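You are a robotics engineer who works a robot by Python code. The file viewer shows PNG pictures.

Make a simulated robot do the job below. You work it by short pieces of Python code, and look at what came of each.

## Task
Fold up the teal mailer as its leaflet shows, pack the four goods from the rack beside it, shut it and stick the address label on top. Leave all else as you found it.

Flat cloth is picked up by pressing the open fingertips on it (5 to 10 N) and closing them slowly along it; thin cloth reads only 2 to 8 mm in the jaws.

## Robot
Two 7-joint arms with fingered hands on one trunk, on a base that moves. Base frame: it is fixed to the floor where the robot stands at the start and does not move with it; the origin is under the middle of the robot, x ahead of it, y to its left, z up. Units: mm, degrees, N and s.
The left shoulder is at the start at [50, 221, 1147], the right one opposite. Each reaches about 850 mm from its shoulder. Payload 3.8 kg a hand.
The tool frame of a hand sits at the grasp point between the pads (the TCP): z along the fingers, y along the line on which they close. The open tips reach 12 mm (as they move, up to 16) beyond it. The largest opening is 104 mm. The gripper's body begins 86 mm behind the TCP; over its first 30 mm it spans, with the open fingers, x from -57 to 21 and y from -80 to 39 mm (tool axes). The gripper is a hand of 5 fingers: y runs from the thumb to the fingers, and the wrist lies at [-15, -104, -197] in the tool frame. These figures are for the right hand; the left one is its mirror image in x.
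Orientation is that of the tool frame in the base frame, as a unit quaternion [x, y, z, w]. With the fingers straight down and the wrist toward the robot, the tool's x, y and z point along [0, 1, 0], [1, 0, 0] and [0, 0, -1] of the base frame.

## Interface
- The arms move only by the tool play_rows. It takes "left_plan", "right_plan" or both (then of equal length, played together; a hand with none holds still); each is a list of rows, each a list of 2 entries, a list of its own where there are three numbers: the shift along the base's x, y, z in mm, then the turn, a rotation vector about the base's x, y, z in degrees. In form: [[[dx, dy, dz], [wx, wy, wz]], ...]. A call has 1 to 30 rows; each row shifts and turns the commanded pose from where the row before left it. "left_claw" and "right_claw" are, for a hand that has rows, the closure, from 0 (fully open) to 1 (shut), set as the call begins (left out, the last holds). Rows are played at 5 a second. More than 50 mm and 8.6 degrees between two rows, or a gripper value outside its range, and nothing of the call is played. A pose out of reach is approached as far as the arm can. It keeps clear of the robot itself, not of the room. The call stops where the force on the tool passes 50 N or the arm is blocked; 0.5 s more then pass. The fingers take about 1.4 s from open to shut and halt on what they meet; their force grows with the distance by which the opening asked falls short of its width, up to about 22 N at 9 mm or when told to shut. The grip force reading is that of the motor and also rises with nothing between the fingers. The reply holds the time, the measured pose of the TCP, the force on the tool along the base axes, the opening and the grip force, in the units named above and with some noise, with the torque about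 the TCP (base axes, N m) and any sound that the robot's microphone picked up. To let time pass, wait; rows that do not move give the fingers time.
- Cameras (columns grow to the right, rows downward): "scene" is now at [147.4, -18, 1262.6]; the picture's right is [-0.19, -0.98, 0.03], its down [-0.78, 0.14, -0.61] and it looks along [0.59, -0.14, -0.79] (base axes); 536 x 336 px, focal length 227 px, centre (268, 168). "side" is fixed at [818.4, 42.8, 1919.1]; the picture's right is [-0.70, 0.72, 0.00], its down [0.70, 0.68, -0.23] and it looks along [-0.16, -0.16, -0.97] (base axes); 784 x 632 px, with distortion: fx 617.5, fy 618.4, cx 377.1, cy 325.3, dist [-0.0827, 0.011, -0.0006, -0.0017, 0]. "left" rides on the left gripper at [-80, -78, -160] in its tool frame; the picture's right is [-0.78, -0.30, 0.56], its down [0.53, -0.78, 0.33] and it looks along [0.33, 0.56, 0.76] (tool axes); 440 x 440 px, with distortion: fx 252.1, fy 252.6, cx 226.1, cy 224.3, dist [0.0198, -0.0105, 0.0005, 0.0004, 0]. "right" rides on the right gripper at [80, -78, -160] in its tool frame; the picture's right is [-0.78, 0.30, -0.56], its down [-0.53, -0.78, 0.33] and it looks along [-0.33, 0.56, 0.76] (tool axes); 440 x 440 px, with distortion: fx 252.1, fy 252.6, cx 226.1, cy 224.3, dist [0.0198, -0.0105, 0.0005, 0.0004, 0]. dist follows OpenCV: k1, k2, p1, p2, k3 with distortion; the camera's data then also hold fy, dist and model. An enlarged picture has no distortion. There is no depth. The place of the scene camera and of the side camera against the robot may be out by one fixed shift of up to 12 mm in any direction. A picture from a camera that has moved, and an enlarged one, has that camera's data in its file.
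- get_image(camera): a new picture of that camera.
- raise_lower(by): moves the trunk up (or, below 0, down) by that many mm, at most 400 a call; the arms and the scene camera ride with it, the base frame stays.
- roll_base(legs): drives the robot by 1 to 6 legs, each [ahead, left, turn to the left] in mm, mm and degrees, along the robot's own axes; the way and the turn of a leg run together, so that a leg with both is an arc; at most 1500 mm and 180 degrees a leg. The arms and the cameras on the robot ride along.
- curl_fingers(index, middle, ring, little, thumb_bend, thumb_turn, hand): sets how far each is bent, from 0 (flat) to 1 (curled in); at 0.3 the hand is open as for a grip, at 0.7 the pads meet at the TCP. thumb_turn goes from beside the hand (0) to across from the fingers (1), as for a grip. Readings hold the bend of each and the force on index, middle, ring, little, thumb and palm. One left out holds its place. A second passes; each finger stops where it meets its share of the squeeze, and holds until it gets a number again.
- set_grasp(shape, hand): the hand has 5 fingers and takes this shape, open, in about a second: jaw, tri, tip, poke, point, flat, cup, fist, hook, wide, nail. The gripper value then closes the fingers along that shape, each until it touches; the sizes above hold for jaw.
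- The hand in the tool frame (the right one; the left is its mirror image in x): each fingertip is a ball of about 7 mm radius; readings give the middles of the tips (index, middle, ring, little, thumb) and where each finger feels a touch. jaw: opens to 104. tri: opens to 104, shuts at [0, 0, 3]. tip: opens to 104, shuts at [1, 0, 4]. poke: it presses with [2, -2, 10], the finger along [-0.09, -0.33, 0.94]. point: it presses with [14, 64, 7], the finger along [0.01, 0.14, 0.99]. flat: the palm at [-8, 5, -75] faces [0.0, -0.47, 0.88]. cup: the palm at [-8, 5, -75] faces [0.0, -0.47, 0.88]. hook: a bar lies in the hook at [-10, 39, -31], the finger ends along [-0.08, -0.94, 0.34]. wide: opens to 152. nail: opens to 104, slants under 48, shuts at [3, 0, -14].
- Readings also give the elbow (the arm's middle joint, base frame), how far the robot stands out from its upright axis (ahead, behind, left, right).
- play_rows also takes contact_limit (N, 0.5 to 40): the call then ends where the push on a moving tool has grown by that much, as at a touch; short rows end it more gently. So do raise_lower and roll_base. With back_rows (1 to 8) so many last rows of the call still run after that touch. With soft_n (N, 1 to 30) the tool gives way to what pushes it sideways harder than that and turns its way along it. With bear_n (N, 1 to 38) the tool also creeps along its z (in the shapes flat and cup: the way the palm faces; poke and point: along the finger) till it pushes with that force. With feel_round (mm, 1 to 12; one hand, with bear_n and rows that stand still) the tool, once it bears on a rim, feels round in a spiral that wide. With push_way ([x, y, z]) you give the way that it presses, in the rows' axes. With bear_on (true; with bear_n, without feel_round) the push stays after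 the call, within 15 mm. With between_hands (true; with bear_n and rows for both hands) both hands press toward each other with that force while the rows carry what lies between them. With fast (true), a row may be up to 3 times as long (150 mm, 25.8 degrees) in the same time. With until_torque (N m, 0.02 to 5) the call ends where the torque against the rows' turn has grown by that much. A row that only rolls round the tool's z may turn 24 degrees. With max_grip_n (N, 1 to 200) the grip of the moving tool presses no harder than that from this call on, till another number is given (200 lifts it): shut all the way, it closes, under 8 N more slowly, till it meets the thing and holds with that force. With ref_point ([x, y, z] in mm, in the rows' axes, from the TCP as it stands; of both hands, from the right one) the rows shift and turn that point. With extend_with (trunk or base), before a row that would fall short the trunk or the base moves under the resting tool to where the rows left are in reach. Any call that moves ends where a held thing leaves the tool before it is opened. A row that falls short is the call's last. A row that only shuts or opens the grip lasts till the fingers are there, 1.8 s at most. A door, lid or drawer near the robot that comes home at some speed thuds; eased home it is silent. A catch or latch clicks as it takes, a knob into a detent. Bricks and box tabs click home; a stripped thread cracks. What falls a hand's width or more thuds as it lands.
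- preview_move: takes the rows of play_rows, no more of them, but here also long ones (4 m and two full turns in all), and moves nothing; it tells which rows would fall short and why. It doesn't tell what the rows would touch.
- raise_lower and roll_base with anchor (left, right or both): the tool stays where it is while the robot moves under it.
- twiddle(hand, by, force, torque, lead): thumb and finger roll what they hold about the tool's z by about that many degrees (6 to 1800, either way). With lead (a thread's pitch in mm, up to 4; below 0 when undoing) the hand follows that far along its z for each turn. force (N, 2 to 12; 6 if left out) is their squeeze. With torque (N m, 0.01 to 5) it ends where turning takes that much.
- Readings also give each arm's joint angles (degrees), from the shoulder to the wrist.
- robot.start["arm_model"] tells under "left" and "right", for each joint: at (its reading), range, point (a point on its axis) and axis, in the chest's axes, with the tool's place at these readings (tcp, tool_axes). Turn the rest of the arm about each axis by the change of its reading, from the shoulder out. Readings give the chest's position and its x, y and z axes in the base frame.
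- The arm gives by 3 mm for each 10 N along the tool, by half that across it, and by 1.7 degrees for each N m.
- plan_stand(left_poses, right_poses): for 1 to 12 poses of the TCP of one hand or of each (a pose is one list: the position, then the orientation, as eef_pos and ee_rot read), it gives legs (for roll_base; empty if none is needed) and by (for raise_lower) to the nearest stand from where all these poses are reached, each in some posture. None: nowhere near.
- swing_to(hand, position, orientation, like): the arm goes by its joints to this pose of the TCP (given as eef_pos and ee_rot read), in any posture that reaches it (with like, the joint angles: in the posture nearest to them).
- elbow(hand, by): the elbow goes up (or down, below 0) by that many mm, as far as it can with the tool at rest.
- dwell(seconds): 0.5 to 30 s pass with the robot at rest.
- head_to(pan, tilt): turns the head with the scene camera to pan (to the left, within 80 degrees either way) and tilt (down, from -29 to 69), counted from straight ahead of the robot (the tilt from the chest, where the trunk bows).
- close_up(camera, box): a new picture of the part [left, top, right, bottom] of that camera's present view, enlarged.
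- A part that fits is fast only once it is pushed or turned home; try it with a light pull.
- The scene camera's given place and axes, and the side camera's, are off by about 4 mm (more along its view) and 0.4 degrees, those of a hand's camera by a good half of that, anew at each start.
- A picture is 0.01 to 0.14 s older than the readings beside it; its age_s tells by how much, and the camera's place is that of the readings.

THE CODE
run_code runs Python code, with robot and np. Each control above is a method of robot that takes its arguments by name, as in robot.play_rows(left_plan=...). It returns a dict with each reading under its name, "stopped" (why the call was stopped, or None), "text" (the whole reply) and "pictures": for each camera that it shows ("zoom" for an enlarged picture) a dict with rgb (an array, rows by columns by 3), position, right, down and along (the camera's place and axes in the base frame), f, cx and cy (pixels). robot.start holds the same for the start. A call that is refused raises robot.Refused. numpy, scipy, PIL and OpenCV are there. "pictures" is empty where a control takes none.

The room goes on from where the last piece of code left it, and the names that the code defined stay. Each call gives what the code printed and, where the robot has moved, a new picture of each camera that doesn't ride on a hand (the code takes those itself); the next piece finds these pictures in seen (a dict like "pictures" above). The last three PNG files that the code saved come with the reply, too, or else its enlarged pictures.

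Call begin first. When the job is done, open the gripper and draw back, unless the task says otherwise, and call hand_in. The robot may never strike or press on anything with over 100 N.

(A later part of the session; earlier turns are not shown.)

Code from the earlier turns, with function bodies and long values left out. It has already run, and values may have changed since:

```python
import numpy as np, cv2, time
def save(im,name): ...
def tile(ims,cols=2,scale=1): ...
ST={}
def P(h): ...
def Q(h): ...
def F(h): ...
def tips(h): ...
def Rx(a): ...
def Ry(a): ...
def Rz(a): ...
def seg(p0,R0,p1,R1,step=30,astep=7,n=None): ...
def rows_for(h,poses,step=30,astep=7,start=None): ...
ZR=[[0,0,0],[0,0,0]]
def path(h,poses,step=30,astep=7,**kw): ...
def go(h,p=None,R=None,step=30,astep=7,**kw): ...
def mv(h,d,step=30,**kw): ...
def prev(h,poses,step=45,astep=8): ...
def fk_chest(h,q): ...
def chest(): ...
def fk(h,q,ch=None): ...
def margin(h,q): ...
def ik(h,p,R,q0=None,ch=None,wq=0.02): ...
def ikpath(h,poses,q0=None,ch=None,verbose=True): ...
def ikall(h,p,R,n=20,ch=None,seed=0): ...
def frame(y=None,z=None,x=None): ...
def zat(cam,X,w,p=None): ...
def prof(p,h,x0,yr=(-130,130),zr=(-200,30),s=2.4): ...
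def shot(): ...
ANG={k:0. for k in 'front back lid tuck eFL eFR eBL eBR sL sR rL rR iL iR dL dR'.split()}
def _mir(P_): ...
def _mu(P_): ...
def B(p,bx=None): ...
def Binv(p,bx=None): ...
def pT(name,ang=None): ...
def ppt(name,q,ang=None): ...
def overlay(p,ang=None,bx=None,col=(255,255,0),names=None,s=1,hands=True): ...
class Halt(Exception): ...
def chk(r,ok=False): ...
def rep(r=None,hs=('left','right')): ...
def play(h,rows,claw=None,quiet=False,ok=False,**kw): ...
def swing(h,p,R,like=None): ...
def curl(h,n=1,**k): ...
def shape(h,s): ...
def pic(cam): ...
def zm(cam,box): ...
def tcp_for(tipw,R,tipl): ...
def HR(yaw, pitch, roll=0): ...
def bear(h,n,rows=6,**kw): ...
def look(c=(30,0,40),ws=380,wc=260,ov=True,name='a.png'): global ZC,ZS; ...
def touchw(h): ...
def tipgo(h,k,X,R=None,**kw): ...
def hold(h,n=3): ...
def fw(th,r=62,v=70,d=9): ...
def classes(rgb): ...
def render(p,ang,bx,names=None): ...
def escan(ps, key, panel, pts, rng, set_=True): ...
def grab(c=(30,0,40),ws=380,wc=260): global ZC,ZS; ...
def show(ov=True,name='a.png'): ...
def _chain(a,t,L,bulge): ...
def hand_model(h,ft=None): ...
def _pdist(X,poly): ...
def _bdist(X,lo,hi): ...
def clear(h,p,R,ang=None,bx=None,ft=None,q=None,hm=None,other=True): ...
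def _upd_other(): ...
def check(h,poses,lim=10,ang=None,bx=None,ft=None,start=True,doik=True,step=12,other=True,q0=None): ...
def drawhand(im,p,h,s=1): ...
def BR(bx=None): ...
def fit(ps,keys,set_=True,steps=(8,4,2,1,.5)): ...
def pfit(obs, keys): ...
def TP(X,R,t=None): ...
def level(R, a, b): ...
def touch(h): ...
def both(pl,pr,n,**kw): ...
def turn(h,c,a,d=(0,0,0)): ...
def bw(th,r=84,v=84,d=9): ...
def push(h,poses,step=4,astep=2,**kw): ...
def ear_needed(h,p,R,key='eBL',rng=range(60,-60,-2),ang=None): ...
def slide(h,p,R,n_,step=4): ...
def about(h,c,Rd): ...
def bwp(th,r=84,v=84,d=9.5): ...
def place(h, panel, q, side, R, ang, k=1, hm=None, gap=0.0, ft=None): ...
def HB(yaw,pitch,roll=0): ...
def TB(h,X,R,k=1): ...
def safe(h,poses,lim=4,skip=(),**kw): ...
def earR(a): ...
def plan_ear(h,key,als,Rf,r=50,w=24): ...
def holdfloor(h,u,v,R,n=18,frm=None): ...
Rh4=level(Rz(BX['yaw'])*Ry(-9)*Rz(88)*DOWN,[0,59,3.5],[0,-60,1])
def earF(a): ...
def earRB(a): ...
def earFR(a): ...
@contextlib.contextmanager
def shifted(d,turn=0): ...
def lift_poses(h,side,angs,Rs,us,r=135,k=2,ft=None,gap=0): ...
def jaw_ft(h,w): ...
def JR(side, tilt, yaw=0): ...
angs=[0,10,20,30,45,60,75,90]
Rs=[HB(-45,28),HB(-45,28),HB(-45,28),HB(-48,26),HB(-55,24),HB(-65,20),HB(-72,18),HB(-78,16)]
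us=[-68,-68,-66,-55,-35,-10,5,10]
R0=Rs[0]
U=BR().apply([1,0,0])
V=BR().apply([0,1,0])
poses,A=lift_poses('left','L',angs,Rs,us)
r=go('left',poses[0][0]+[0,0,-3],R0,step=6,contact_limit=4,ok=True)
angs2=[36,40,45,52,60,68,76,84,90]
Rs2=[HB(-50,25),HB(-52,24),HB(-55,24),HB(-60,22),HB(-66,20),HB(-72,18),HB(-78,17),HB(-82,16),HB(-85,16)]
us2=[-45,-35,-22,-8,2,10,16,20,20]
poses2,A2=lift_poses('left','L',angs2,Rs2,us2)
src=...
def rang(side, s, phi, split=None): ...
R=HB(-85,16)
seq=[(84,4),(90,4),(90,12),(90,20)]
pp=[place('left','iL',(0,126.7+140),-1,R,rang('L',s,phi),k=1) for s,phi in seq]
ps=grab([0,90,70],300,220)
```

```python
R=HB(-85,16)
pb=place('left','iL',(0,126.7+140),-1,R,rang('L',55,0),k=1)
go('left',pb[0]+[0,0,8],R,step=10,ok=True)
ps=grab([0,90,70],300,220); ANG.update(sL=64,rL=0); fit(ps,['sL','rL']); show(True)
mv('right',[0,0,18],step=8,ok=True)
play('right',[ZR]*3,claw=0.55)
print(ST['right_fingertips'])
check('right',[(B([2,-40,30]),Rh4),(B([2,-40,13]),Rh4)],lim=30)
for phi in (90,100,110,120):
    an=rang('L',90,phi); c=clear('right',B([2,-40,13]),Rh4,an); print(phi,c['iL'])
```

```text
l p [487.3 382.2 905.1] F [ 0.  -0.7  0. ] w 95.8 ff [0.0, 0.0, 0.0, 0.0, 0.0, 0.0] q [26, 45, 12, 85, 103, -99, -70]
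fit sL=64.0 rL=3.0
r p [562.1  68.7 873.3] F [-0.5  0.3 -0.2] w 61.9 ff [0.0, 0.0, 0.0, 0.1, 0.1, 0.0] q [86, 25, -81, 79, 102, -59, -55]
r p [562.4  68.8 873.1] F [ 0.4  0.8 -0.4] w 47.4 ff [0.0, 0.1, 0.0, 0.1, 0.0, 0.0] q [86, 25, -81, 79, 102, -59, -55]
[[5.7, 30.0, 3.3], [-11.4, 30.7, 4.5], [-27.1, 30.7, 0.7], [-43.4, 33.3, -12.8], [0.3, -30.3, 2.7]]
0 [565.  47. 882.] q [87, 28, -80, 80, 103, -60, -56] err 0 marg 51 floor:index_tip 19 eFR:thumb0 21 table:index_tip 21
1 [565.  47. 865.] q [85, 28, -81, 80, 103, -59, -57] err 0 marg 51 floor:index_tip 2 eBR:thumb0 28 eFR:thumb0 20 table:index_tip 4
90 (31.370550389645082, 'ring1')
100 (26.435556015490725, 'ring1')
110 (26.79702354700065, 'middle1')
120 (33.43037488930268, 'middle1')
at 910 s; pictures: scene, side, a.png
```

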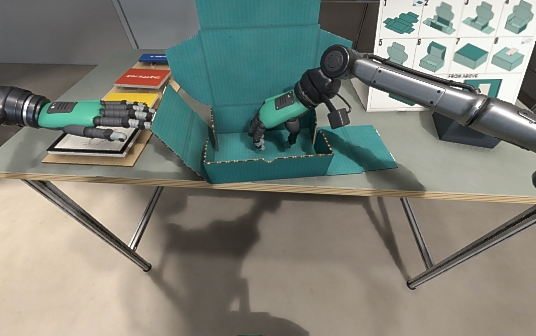

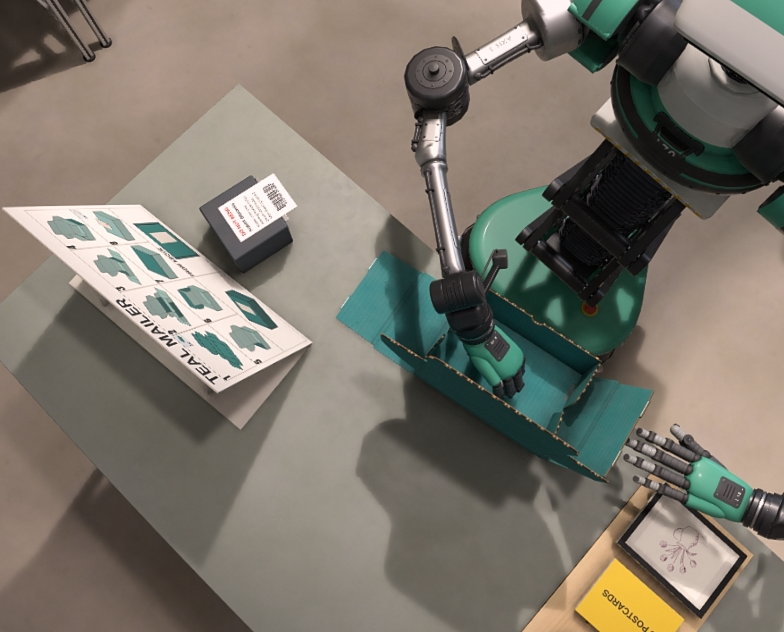

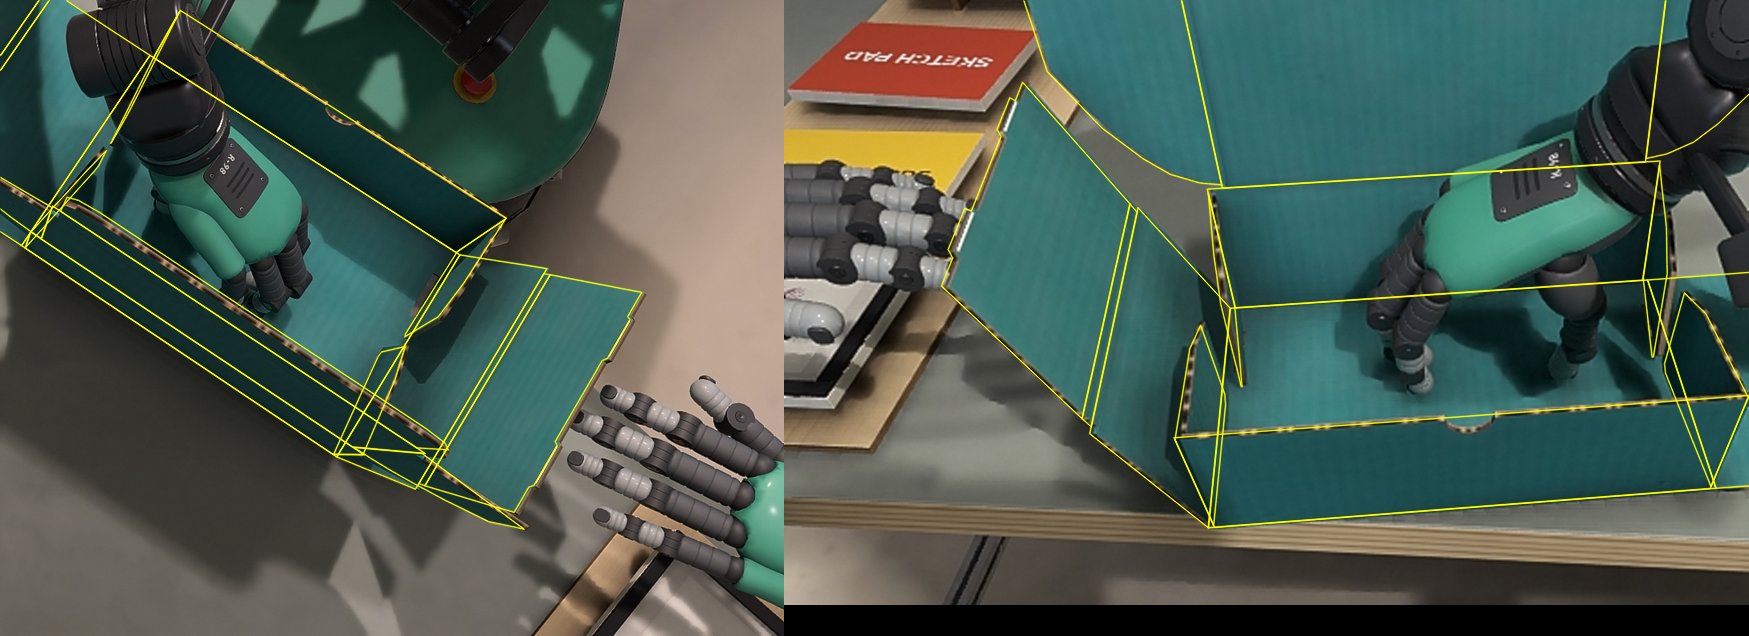

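```python
holdfloor('right',2,-36,Rh4)
seq=[(64,3,16),(72,4,16),(80,5,16),(88,6,16),(90,15,16),(90,25,17),(90,35,18),(90,45,20),(90,55,22),(90,65,24),(90,75,26),(90,85,28)]
AA=[rang('L',s,phi,0.5) for s,phi,_ in seq]
pp=[place('left','iL',(0,126.7+145),-1,HB(-85,pt),an,k=1) for (s,phi,pt),an in zip(seq,AA)]
check('left',pp,ang=AA,lim=12)
for (s,phi,_),p in list(zip(seq,pp))[:9]:
    push('left',[p],step=4); print(s,phi,F('left'),ST['left_finger forces'],F('right'))
ps=grab([0,90,70],300,220); ANG.update(sL=90,rL=27,iL=27); show(True)
save(tile([overlay(pic('left')),overlay(pic('right'))],scale=1.5),'b.png')
```

```text
0 [565.  51. 892.]  
1 [565.  51. 876.]  
r p [565.5  51.2 865.8] F [ 0.4 -1.3 18.1] w 47.0 ff [5.0, 0.1, 0.1, 0.0, 12.9, 0.1] q [84, 27, -80, 80, 101, -59, -56]
0 [491. 362. 919.] q [27, 44, 11, 88, 103, -97, -67] err 0 marg 18 iL:middle_tip 0
1 [494. 343. 928.] q [28, 44, 10, 91, 102, -96, -64] err 0 marg 19 iL:middle_tip 0
2 [498. 323. 934.] q [29, 43, 8, 93, 101, -95, -61] err 0 marg 20 iL:middle_tip 0
3 [501. 302. 937.] q [29, 41, 7, 95, 100, -93, -59] err 0 marg 22 iL:middle_tip 0
4 [504. 288. 936.] q [30, 40, 5, 96, 99, -92, -58] err 0 marg 23 iL:middle_tip 0
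5 [505. 278. 936.] q [31, 40, 4, 97, 98, -91, -56] err 0 marg 24 iL:middle_tip 0
6 [507. 270. 934.] q [31, 40, 2, 98, 96, -90, -55] err 0 marg 25 iL:middle_tip 0
7 [508. 262. 932.] q [32, 40, 0, 99, 94, -90, -54] err 0 marg 25 iL:middle_tip 0
8 [509. 256. 928.] q [33, 40, -2, 100, 93, -90, -52] err 0 marg 25 iL:middle_tip 0
9 [509. 251. 923.] q [34, 40, -3, 100, 91, -90, -51] err 0 marg 25 iL:middle_tip 0
10 [510. 247. 918.] q [35, 40, -5, 100, 89, -90, -51] err 0 marg 25 iL:middle_tip 0
11 [510. 245. 911.] q [35, 40, -7, 101, 87, -90, -50] err 0 marg 25 iL:middle_tip 0
64 3 [ 0.6 -0.2  0.9] [0.0, 0.0, 0.1, 0.1, 0.0, 0.0] [ 0.3 -1.1 17.5]
72 4 [-0.1  0.3  0. ] [0.0, 0.2, 0.0, 0.1, 0.0, 0.0] [-0.5 -2.6 17.2]
80 5 [ 0.9  0.1 -0.6] [0.0, 0.3, 0.1, 0.1, 0.0, 0.0] [ 0.3 -2.6 17.8]
88 6 [ 0.6  0.1 -0.6] [0.0, 0.4, 0.1, 0.0, 0.0, 0.0] [-0.6 -1.1 18.1]
90 15 [-0.1  0.8  0.1] [0.1, 0.7, 0.0, 0.0, 0.0, 0.1] [ 0.1 -2.1 17.5]
90 25 [ 0.   1.4 -0.6] [0.1, 1.5, 0.0, 0.0, 0.0, 0.1] [-0.2 -2.1 18.6]
90 35 [0.3 1.2 1.6] [0.1, 1.9, 0.0, 0.1, 0.0, 0.0] [ 0.7 -2.8 17.9]
90 45 [-0.5  1.8  1.8] [0.0, 2.3, 0.0, 0.1, 0.0, 0.1] [-0.3 -2.3 17.9]
90 55 [-0.5  2.3  0.5] [0.0, 2.1, 0.1, 0.0, 0.0, 0.0] [ 0.4 -1.5 17.2]
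at 927 s; pictures: scene, side, a.png, b.png
```

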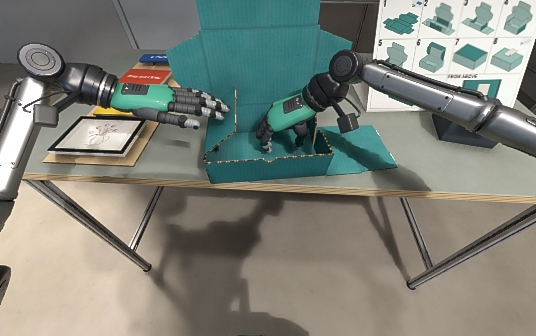

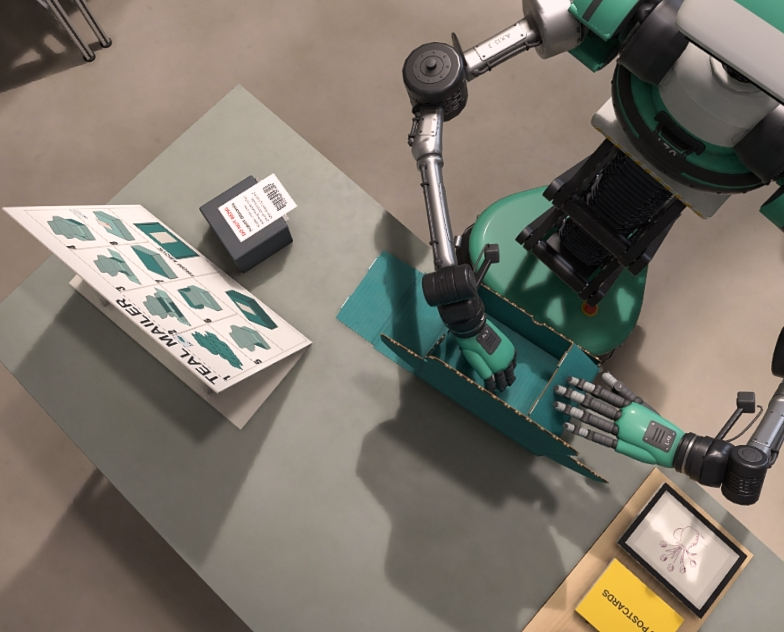

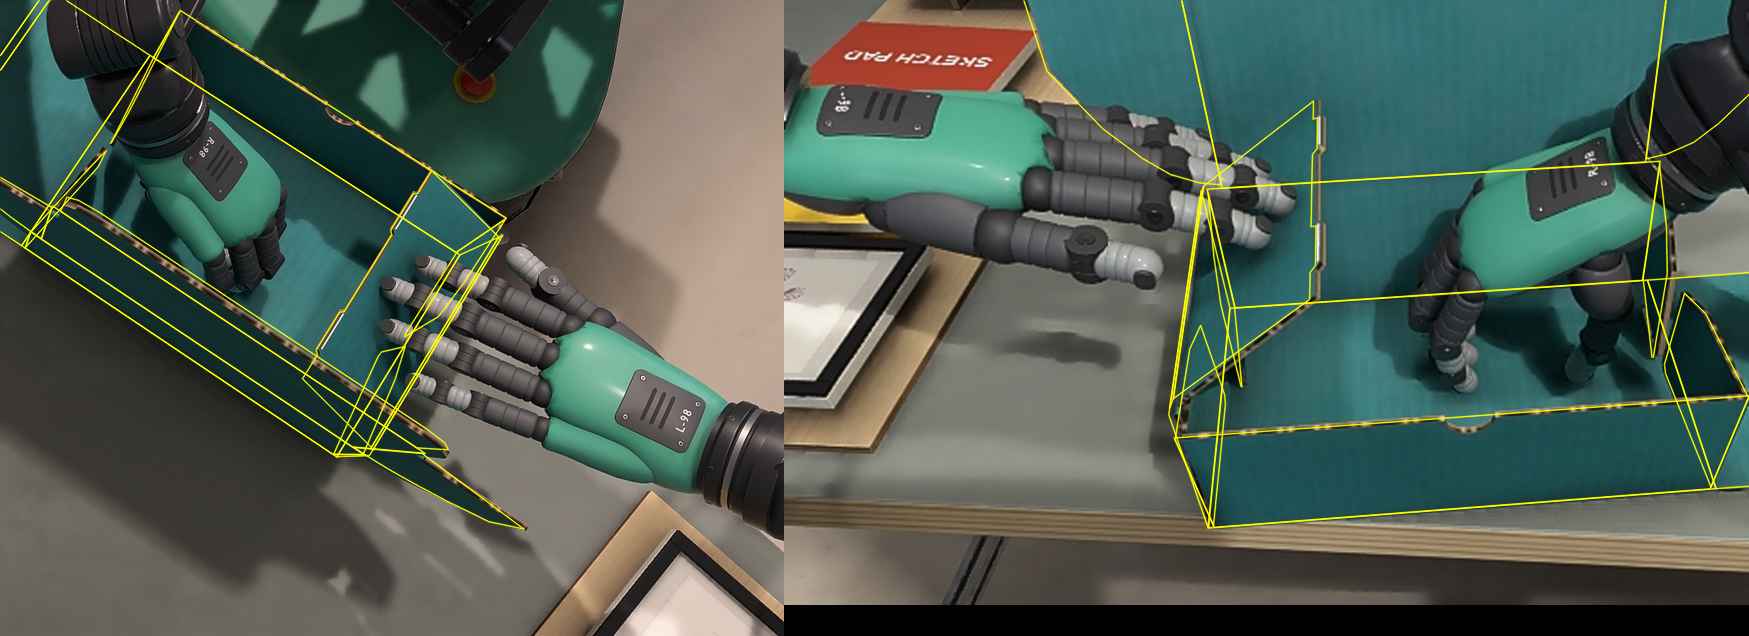

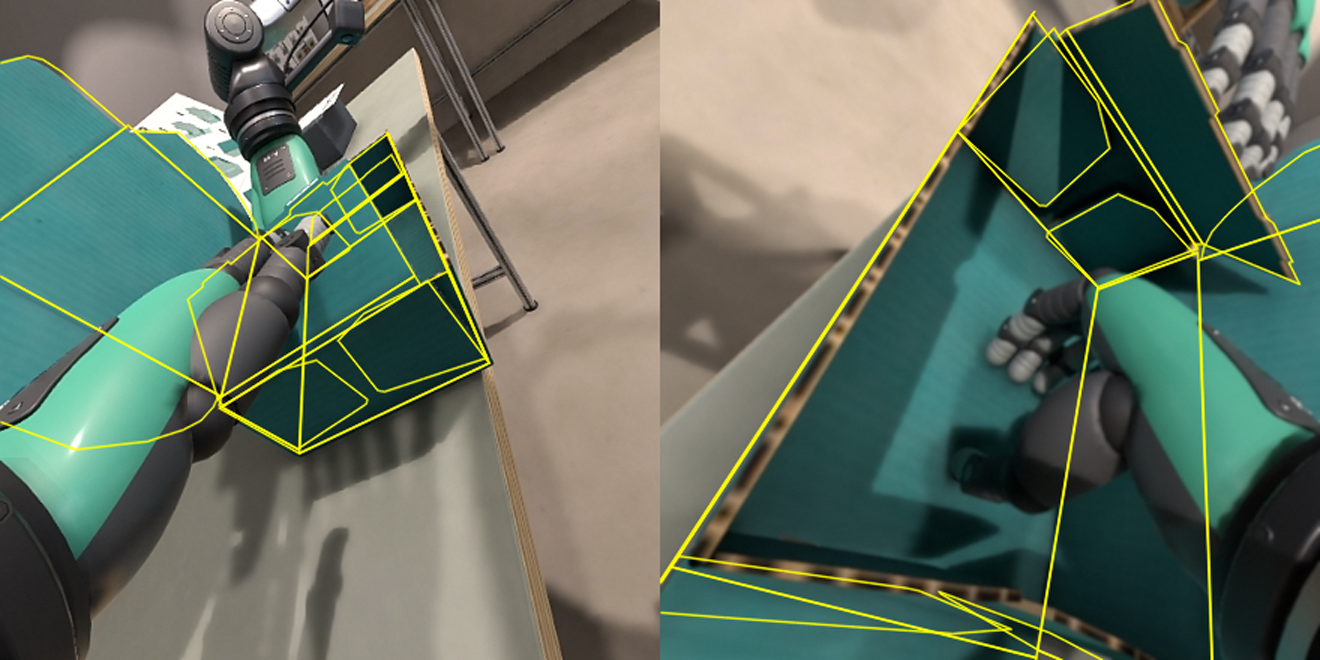

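```python
for (s,phi,_),p in list(zip(seq,pp))[9:]:
    push('left',[p],step=4); print(s,phi,F('left'),ST['left_finger forces'],F('right'))
ANG.update(sL=90,rL=42,iL=42)
ps=grab([0,110,70],200,130); show(True,'b.png')
# release back along the arc
path('left',[pp[9],pp[7],pp[5],pp[3],pp[1]],step=8,ok=True)
go('left',P('left')+V*40+[0,0,30],step=15)
ps=grab([0,110,70],260,170); ANG.update(sL=64,rL=25,iL=25); escan(ps,'rL','iL',[(-76,293.6),(76,293.6)],(0,70)); show(True)
```

```text
90 65 [ 0.6 -0.7  2.5] [0.0, 2.1, 0.1, 0.0, 0.0, 0.0] [ 0.7 -1.3 17.9]
90 75 [ 0.3 -0.4  3. ] [0.1, 2.1, 0.1, 0.0, 0.1, 0.0] [-0.1 -1.1 17.9]
90 85 [-1.3  0.1  2.1] [0.0, 2.1, 0.0, 0.0, 0.0, 0.0] [-0.6 -0.5 18.5]
l p [493.1 342.7 928.4] F [-0.1  0.1  0.4] w 95.8 ff [0.1, 0.0, 0.0, 0.1, 0.0, 0.0] q [28, 44, 10, 91, 102, -96, -63]
l p [486.7 384.2 957.2] F [ 0.9 -0.7  0. ] w 95.8 ff [0.0, 0.0, 0.1, 0.1, 0.0, 0.1] q [31, 48, 12, 87, 105, -101, -64]
rL edge fit 25.0 per camera [22.5 26.5] [142.5 150. ]
at 935 s; pictures: scene, side, b.png, a.png
```

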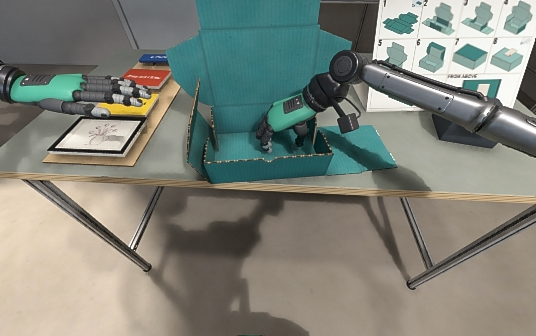

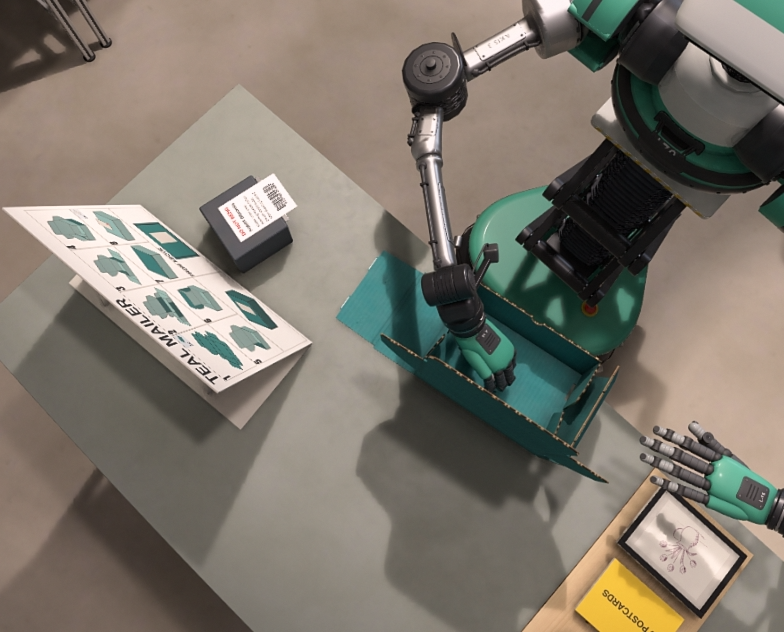

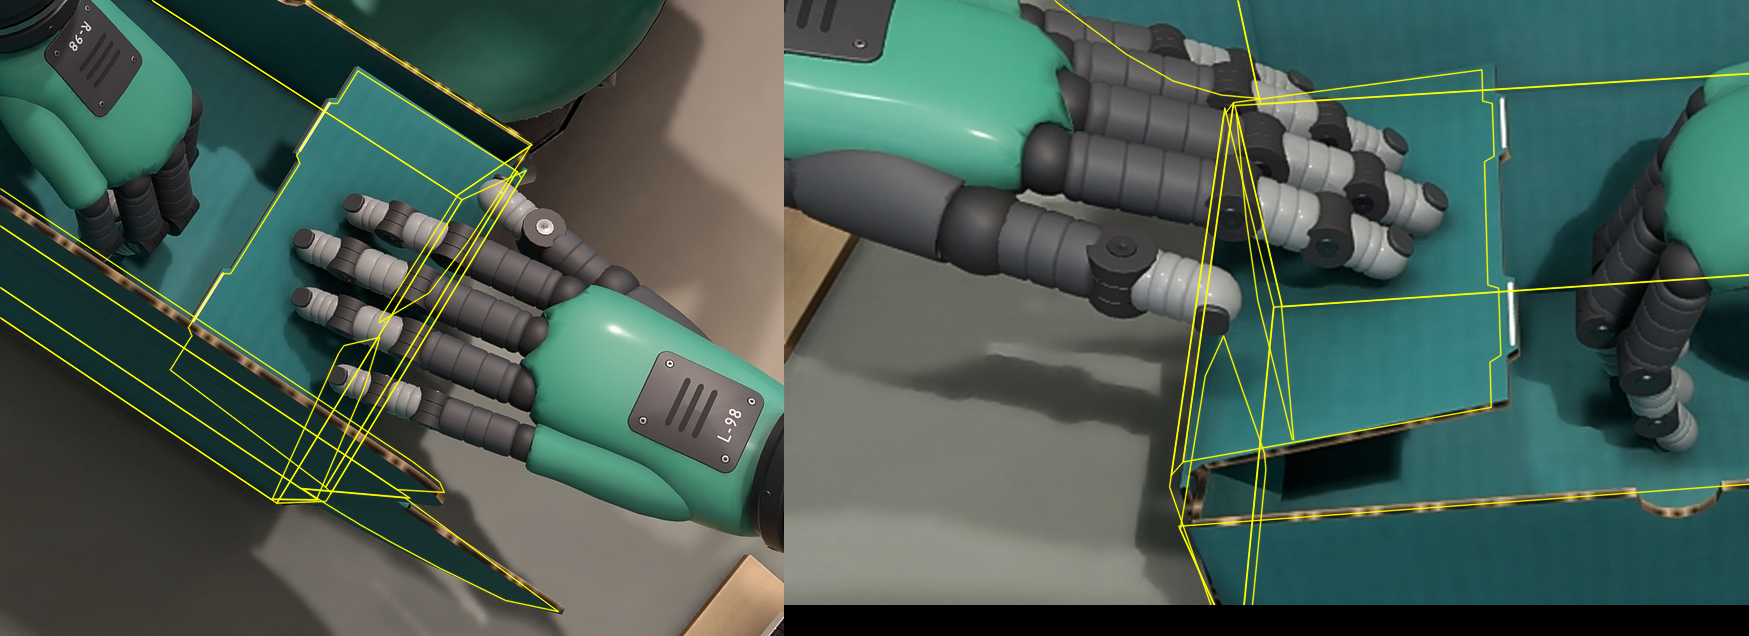

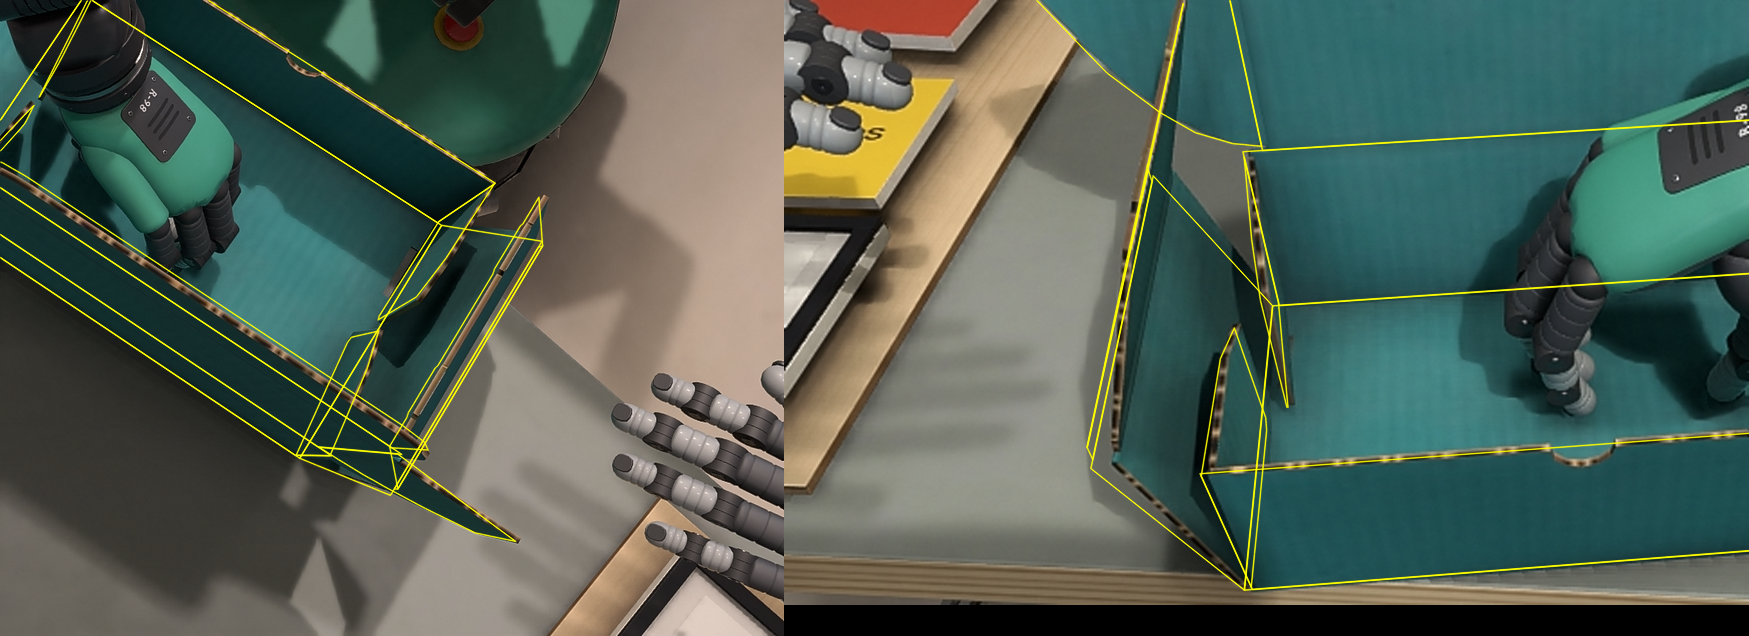

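```python
src='''
def roll_pose(h,side,s,phi,r,wt,u=-8,tilt=None,sep=None,tg=0.5,fg=0.):
    sg=1 if side=='L' else -1; an=rang(side,s,phi,0.5)
    Rp,t=pT('i'+side,an); f=ppt('i'+side,[[0,sg*(214.4+r),-0.8-7.8-fg]],an)[0]; f=np.array([f[1]*sg,f[2]])
    if tilt is None:
        th=ppt('s'+side,[[0,sg*(126.7+wt),-0.8-7.8-tg]],an)[0]; th=np.array([th[1]*sg,th[2]]); d=f-th
        tilt=np.degrees(np.arctan2(d[1],-d[0])); sep=np.linalg.norm(d)
    else: th=f-sep*np.array([-np.cos(np.radians(tilt)),np.sin(np.radians(tilt))])
    w=max(sep-15,0); R=JR(side,tilt); ft=jaw_ft(h,w)
    mid=(f+th)/2; p=B([u,sg*mid[0],mid[1]])-R.apply([0,0,3.3])
    return dict(p=p,R=R,w=w,an=an,tilt=tilt,ft=ft,phi=phi)
def roll_check(h,st):
    _upd_other(); q=np.array(ST[h+'_joint angles'],float)
    for d in st:
        q,e,a,_=ik(h,d['p'],d['R'],q); c=clear(h,d['p'],d['R'],d['an'],ft=d['ft'],q=q)
        print(d['phi'],Binv(d['p']).round(),'tilt %.0f w %.0f'%(d['tilt'],d['w']),np.round(q).astype(int).tolist(),'e%.0f'%e,' '.join('%s:%s %.0f'%(k,v[1],v[0]) for k,v in c.items() if v[0]<12))
'''
open('lib10.py','a').write(src); exec(src)
ANG.update(sL=68,rL=21,iL=21)
go('left',P('left')+[0,0,45]-U*10,step=20)
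shape('left','jaw'); play('left',[ZR]*3,claw=1-70/104); print(ST['left_fingertips'])
d85=roll_pose('left','L',90,85,55,46)
stA=[roll_pose('left','L',s,phi,55,0,tilt=d85['tilt'],sep=d85['w']+15,fg=fg) for s,phi,fg in ((68,42,15),(68,42,0),(78,48,0),(88,55,0),(90,65,0),(90,75,0))]+[d85]
stB=[roll_pose('left','L',90,phi,r,wt) for phi,r,wt in ((95,55,45),(105,55,44),(115,55,43),(125,55,42),(135,55,40),(145,54,38),(153,53,36),(161,52,34),(169,51,33),(175,50,32))]
roll_check('left',stA+stB)
```

```text
l p [ 474.5  382.  1003.1] F [1.1 0.3 0.4] w 95.8 ff [0.0, 0.1, 0.1, 0.0, 0.0, 0.0] q [32, 53, 12, 90, 110, -100, -58]
l p [ 474.6  382.1 1002.7] F [-0.4 -0.1 -0.3] w 70.1 ff [0.0, 0.1, 0.0, 0.0, 0.1, 0.0] q [32, 53, 12, 90, 110, -100, -58]
[[-5.6, 42.8, 4.1], [11.3, 42.7, 4.0], [26.6, 43.2, 0.2], [43.3, 44.0, -12.6], [-0.9, -42.7, 3.8]]
42 [ -8. 196. 117.] tilt 39 w 71 [34, 38, 5, 88, 111, -93, -64] e0 
42 [ -8. 182. 112.] tilt 39 w 71 [34, 37, 4, 89, 110, -91, -63] e0 iL:middle_tip -1
48 [ -8. 153. 111.] tilt 39 w 71 [35, 35, 1, 91, 107, -88, -62] e0 iL:middle_tip -1
55 [ -8. 124. 103.] tilt 39 w 71 [35, 32, -2, 92, 105, -85, -61] e0 iL:middle_tip -1
65 [ -8. 113.  94.] tilt 39 w 71 [34, 31, -3, 92, 104, -84, -62] e0 sL:thumb_tip 10 iL:middle_tip -1
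75 [ -8. 108.  85.] tilt 39 w 71 [34, 31, -3, 92, 103, -84, -63] e0 eFL:thumb_tip 12 sL:thumb_tip 5 iL:middle_tip -1
85 [ -8. 104.  75.] tilt 39 w 71 [33, 30, -4, 91, 103, -83, -64] e0 eFL:thumb_tip 8 sL:thumb_tip 1 iL:middle_tip -1
95 [ -8. 103.  70.] tilt 33 w 67 [35, 32, -7, 93, 99, -83, -61] e0 eFL:thumb_tip 8 sL:thumb_tip 1 iL:middle_tip -1
105 [ -8. 103.  65.] tilt 27 w 63 [37, 33, -9, 94, 95, -84, -58] e0 eFL:thumb_tip 8 sL:thumb_tip 1 iL:middle_tip -1
115 [ -8. 103.  59.] tilt 21 w 58 [39, 34, -13, 95, 92, -85, -55] e0 eFL:thumb_tip 8 sL:thumb_tip 1 iL:middle_tip -1
125 [ -8. 104.  54.] tilt 16 w 52 [42, 35, -16, 95, 88, -87, -52] e0 eFL:thumb_tip 8 sL:thumb_tip 1 iL:middle_tip -1
135 [ -8. 107.  49.] tilt 11 w 46 [44, 35, -19, 95, 85, -88, -50] e0 eFL:thumb_tip 7 sL:thumb_tip 1 iL:middle_tip -1
145 [ -8. 110.  44.] tilt 7 w 38 [46, 36, -21, 96, 82, -90, -49] e0 eFL:thumb_tip 7 sL:thumb_tip 1 iL:middle_tip -1
153 [ -8. 113.  41.] tilt 5 w 32 [46, 36, -22, 96, 81, -91, -48] e0 eFL:thumb_tip 7 sL:thumb_tip 1 iL:middle_tip -1
161 [ -8. 116.  38.] tilt 3 w 25 [47, 36, -22, 96, 80, -91, -48] e0 eBL:middle_tip 11 eFL:thumb_tip 7 sL:thumb_tip 1 iL:middle_tip -1
169 [ -8. 119.  37.] tilt 1 w 18 [47, 36, -23, 96, 79, -92, -48] e0 eBL:middle_tip 5 eFL:thumb_tip 7 sL:thumb_tip 1 iL:middle_tip -1
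175 [ -8. 122.  36.] tilt 2 w 13 [47, 37, -23, 96, 80, -92, -48] e0 eBL:middle_tip 0 eFL:index_tip 5 sL:thumb_tip 1 iL:middle_tip -1
at 938 s; pictures: scene, side
```

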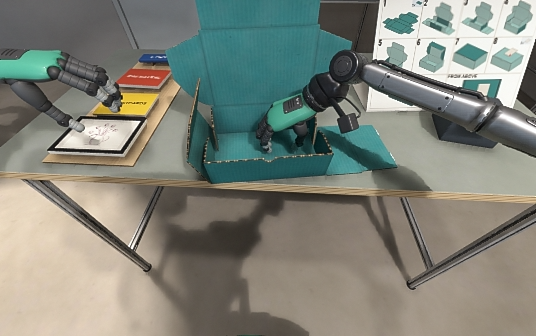

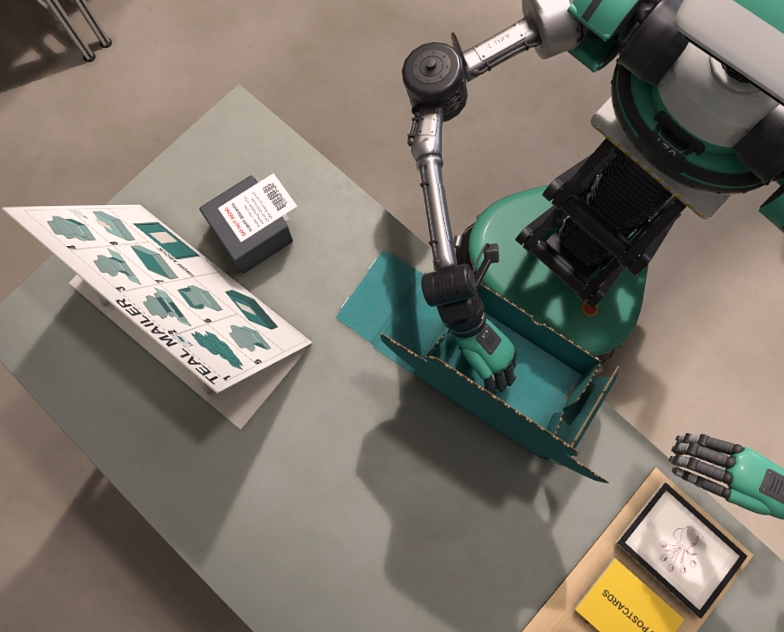

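```python
src='''
def roll_step(h,d,n=None,**kw):
    rows=seg(P(h),Q(h),d['p'],d['R'],step=4,astep=2.5,n=n)
    if len(rows)<3: rows=seg(P(h),Q(h),d['p'],d['R'],n=3)
    r=play(h,rows,claw=float(np.clip(1-d['w']/104,0,1)),ok=True,quiet=True,**kw)
    o='right' if h=='left' else 'left'
    print(d['phi'],'stop',r['stopped'],'w',ST[h+'_grip_width'],'F',F(h),'ff',ST[h+'_finger forces'],'Fo',F(o),'err',(Binv(P(h))-Binv(d['p'])).round(1))
    return r
'''
open('lib10.py','a').write(src); exec(src)
safe('left',[(stA[0]['p']+V*30+[0,0,15],stA[0]['R']),(stA[0]['p'],stA[0]['R'])],lim=5,step=15)
for d in stA[1:]:
    d['w']=70
    r=roll_step('left',d)
    if r['stopped']: print(r['text']); break
ANG.update(stA[-1]['an'])
ps=grab([0,110,60],220,150); show(True)
save(tile([pic('left'),pic('right')],scale=1.5),'b.png')
```

```text
0 [510. 308. 984.]  
1 [515. 278. 969.]  
l p [515.6 276.8 969.6] F [-0.1  0.1  0.3] w 70.4 ff [0.0, 0.1, 0.1, 0.0, 0.0, 0.0] q [34, 39, 4, 88, 111, -92, -63]
42 stop None w 70.3 F [-0.3 -0.9  0.2] ff [0.0, 0.0, 0.1, 0.1, 0.0, 0.1] Fo [ 0.5 -0.2 17.4] err [ 1.4  1.1 -1.3]
48 stop None w 70.2 F [0.2 1.2 0. ] ff [0.4, 0.0, 0.1, 0.1, 0.0, 0.1] Fo [ 0.6 -2.2 17.4] err [ 1.1 -1.  -0.1]
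55 stop None w 70.2 F [0.6 0.5 0.8] ff [0.1, 0.8, 0.0, 0.0, 0.0, 0.0] Fo [-0.5 -0.2 17.1] err [-1.2  0.3  2.5]
65 stop None w 70.5 F [0.7 0.2 1.6] ff [0.0, 0.9, 0.1, 0.0, 0.0, 0.0] Fo [-0.5 -1.  18. ] err [1.1 2.1 0.3]
75 stop None w 70.5 F [0.3 1.3 1.9] ff [0.0, 1.7, 0.0, 0.0, 0.1, 0.0] Fo [ 0.2 -1.3 17.8] err [-0.2 -1.8 -1.5]
85 stop None w 71.1 F [-1.2  2.3  1.8] ff [0.1, 1.7, 0.0, 0.1, 1.6, 0.1] Fo [ 1.7 -2.1 16.7] err [ 0.1 -0.7  0.4]
at 949 s; pictures: scene, side, a.png, b.png
```

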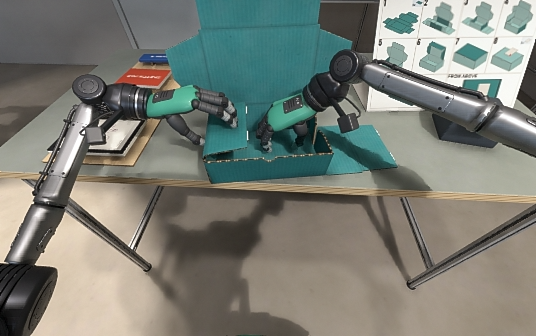

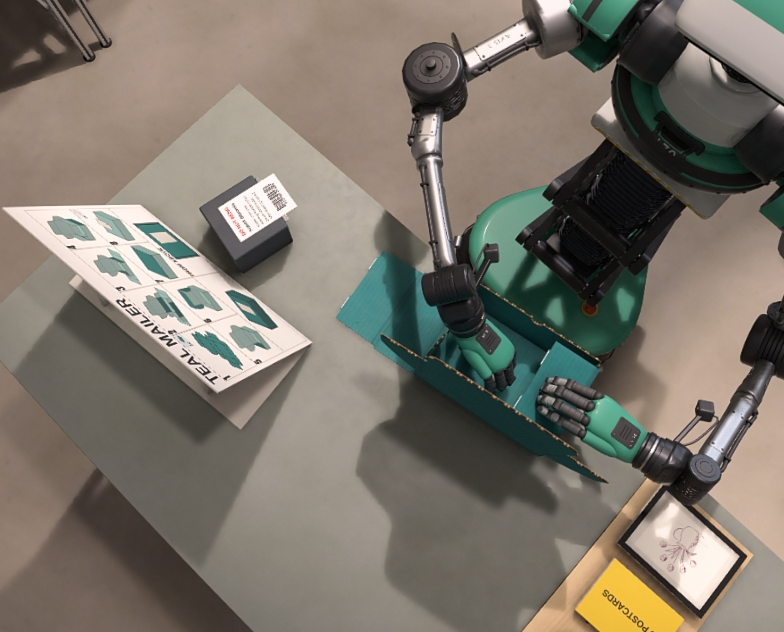

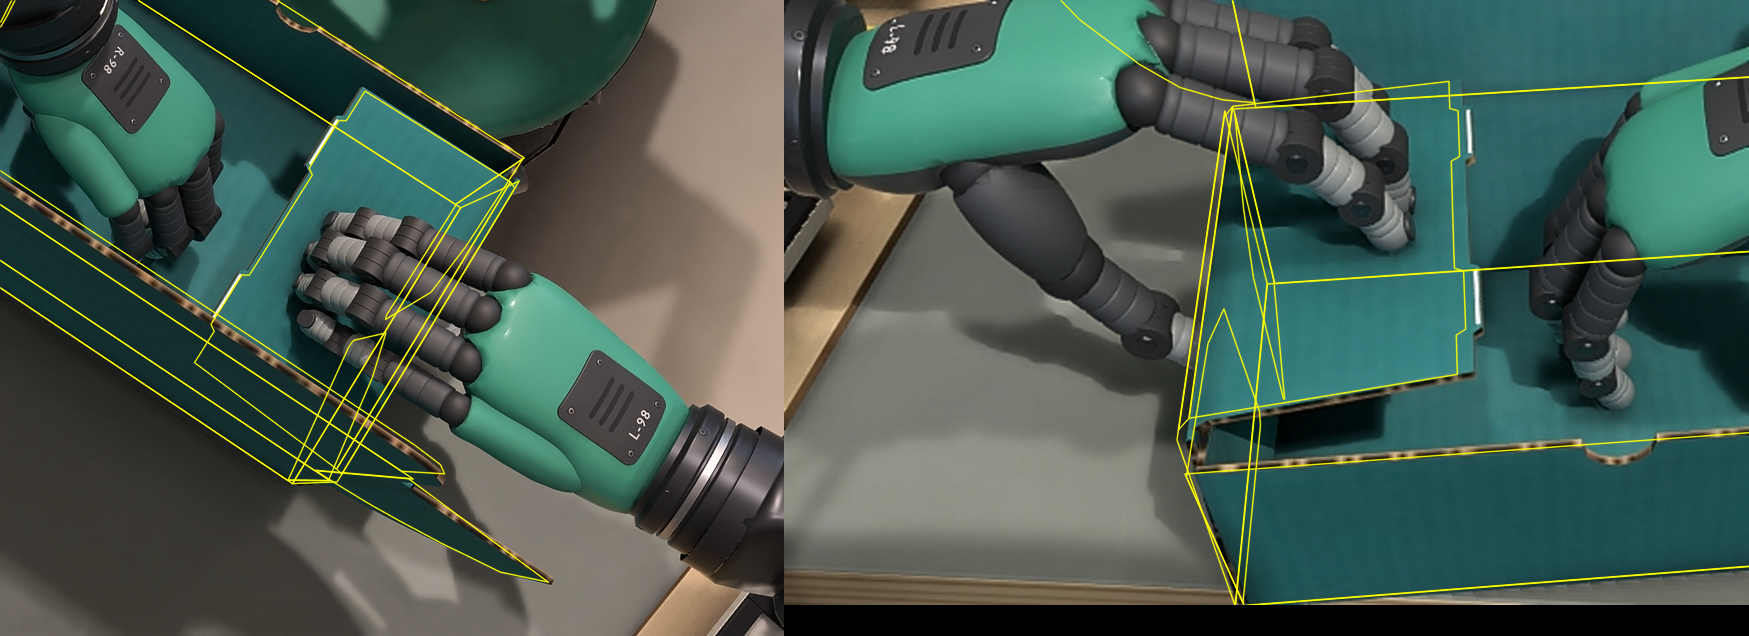

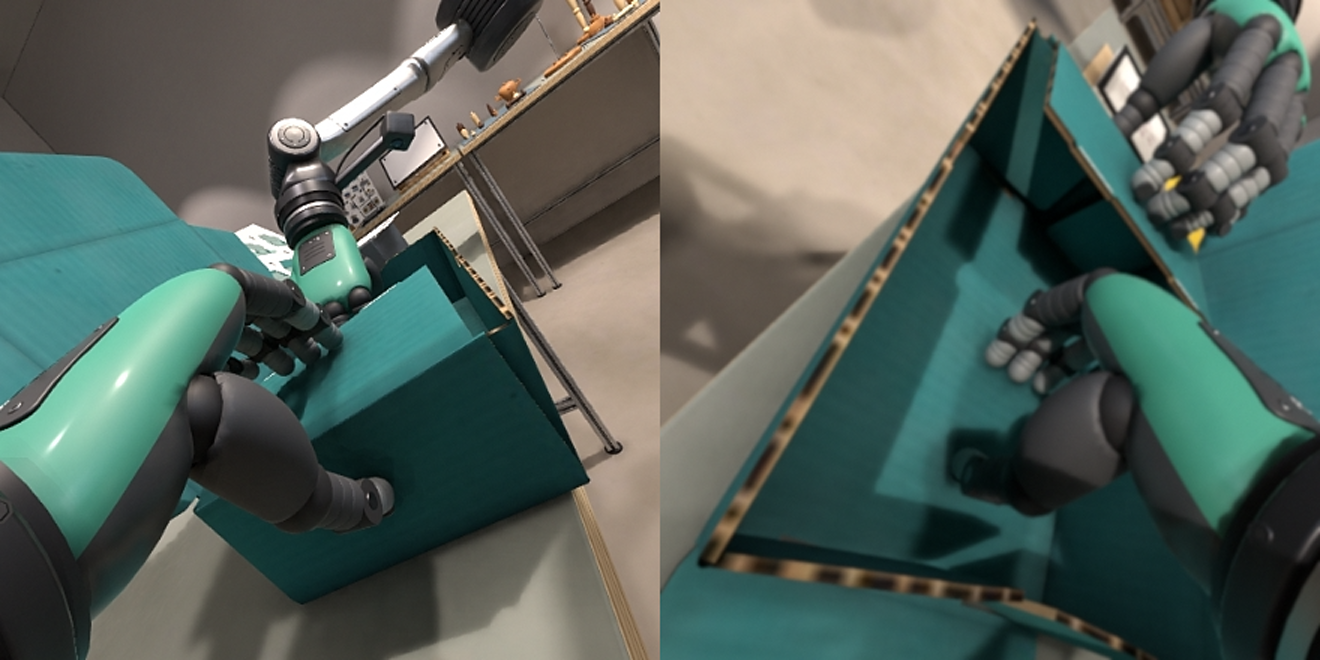

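```python
for d in stB[:5]:
    r=roll_step('left',d)
    if r['stopped']: print(r['text']); break
ANG.update(d['an'])
print(Binv(tips('left')).round().tolist())
ps=grab([0,110,50],220,150); show(True)
save(tile([pic('left'),pic('right')],scale=1.5),'b.png')
```

```text
95 stop None w 62.7 F [-0.7  1.5  1.2] ff [0.8, 0.9, 0.2, 0.0, 1.9, 0.0] Fo [ 0.9 -0.7 16.6] err [-0.9 -0.  -0.1]
105 stop None w 62.5 F [-0.5  1.3  2.6] ff [0.5, 1.6, 0.3, 0.1, 0.6, 0.0] Fo [ 0.2 -1.1 17.3] err [-0.6  0.7  0.6]
115 stop None w 57.3 F [-2.2  3.7  4.7] ff [1.5, 0.5, 0.1, 0.1, 4.4, 0.0] Fo [ 0.5 -1.1 16.6] err [0.9 1.  1.6]
125 stop None w 53.0 F [0.8 4.1 4.6] ff [2.3, 0.5, 0.1, 0.0, 4.0, 0.0] Fo [-1.  -1.3 17.8] err [-0.6  0.4  0.2]
135 stop None w 48.2 F [-2.2  4.3  5.6] ff [2.5, 0.2, 0.0, 0.0, 5.2, 0.1] Fo [ 0.5 -1.3 17.3] err [0.7 0.9 0.5]
[[-13.0, 76.0, 51.0], [4.0, 74.0, 51.0], [19.0, 79.0, 55.0], [36.0, 80.0, 66.0], [-7.0, 136.0, 40.0]]
at 955 s; pictures: scene, side, a.png, b.png
```

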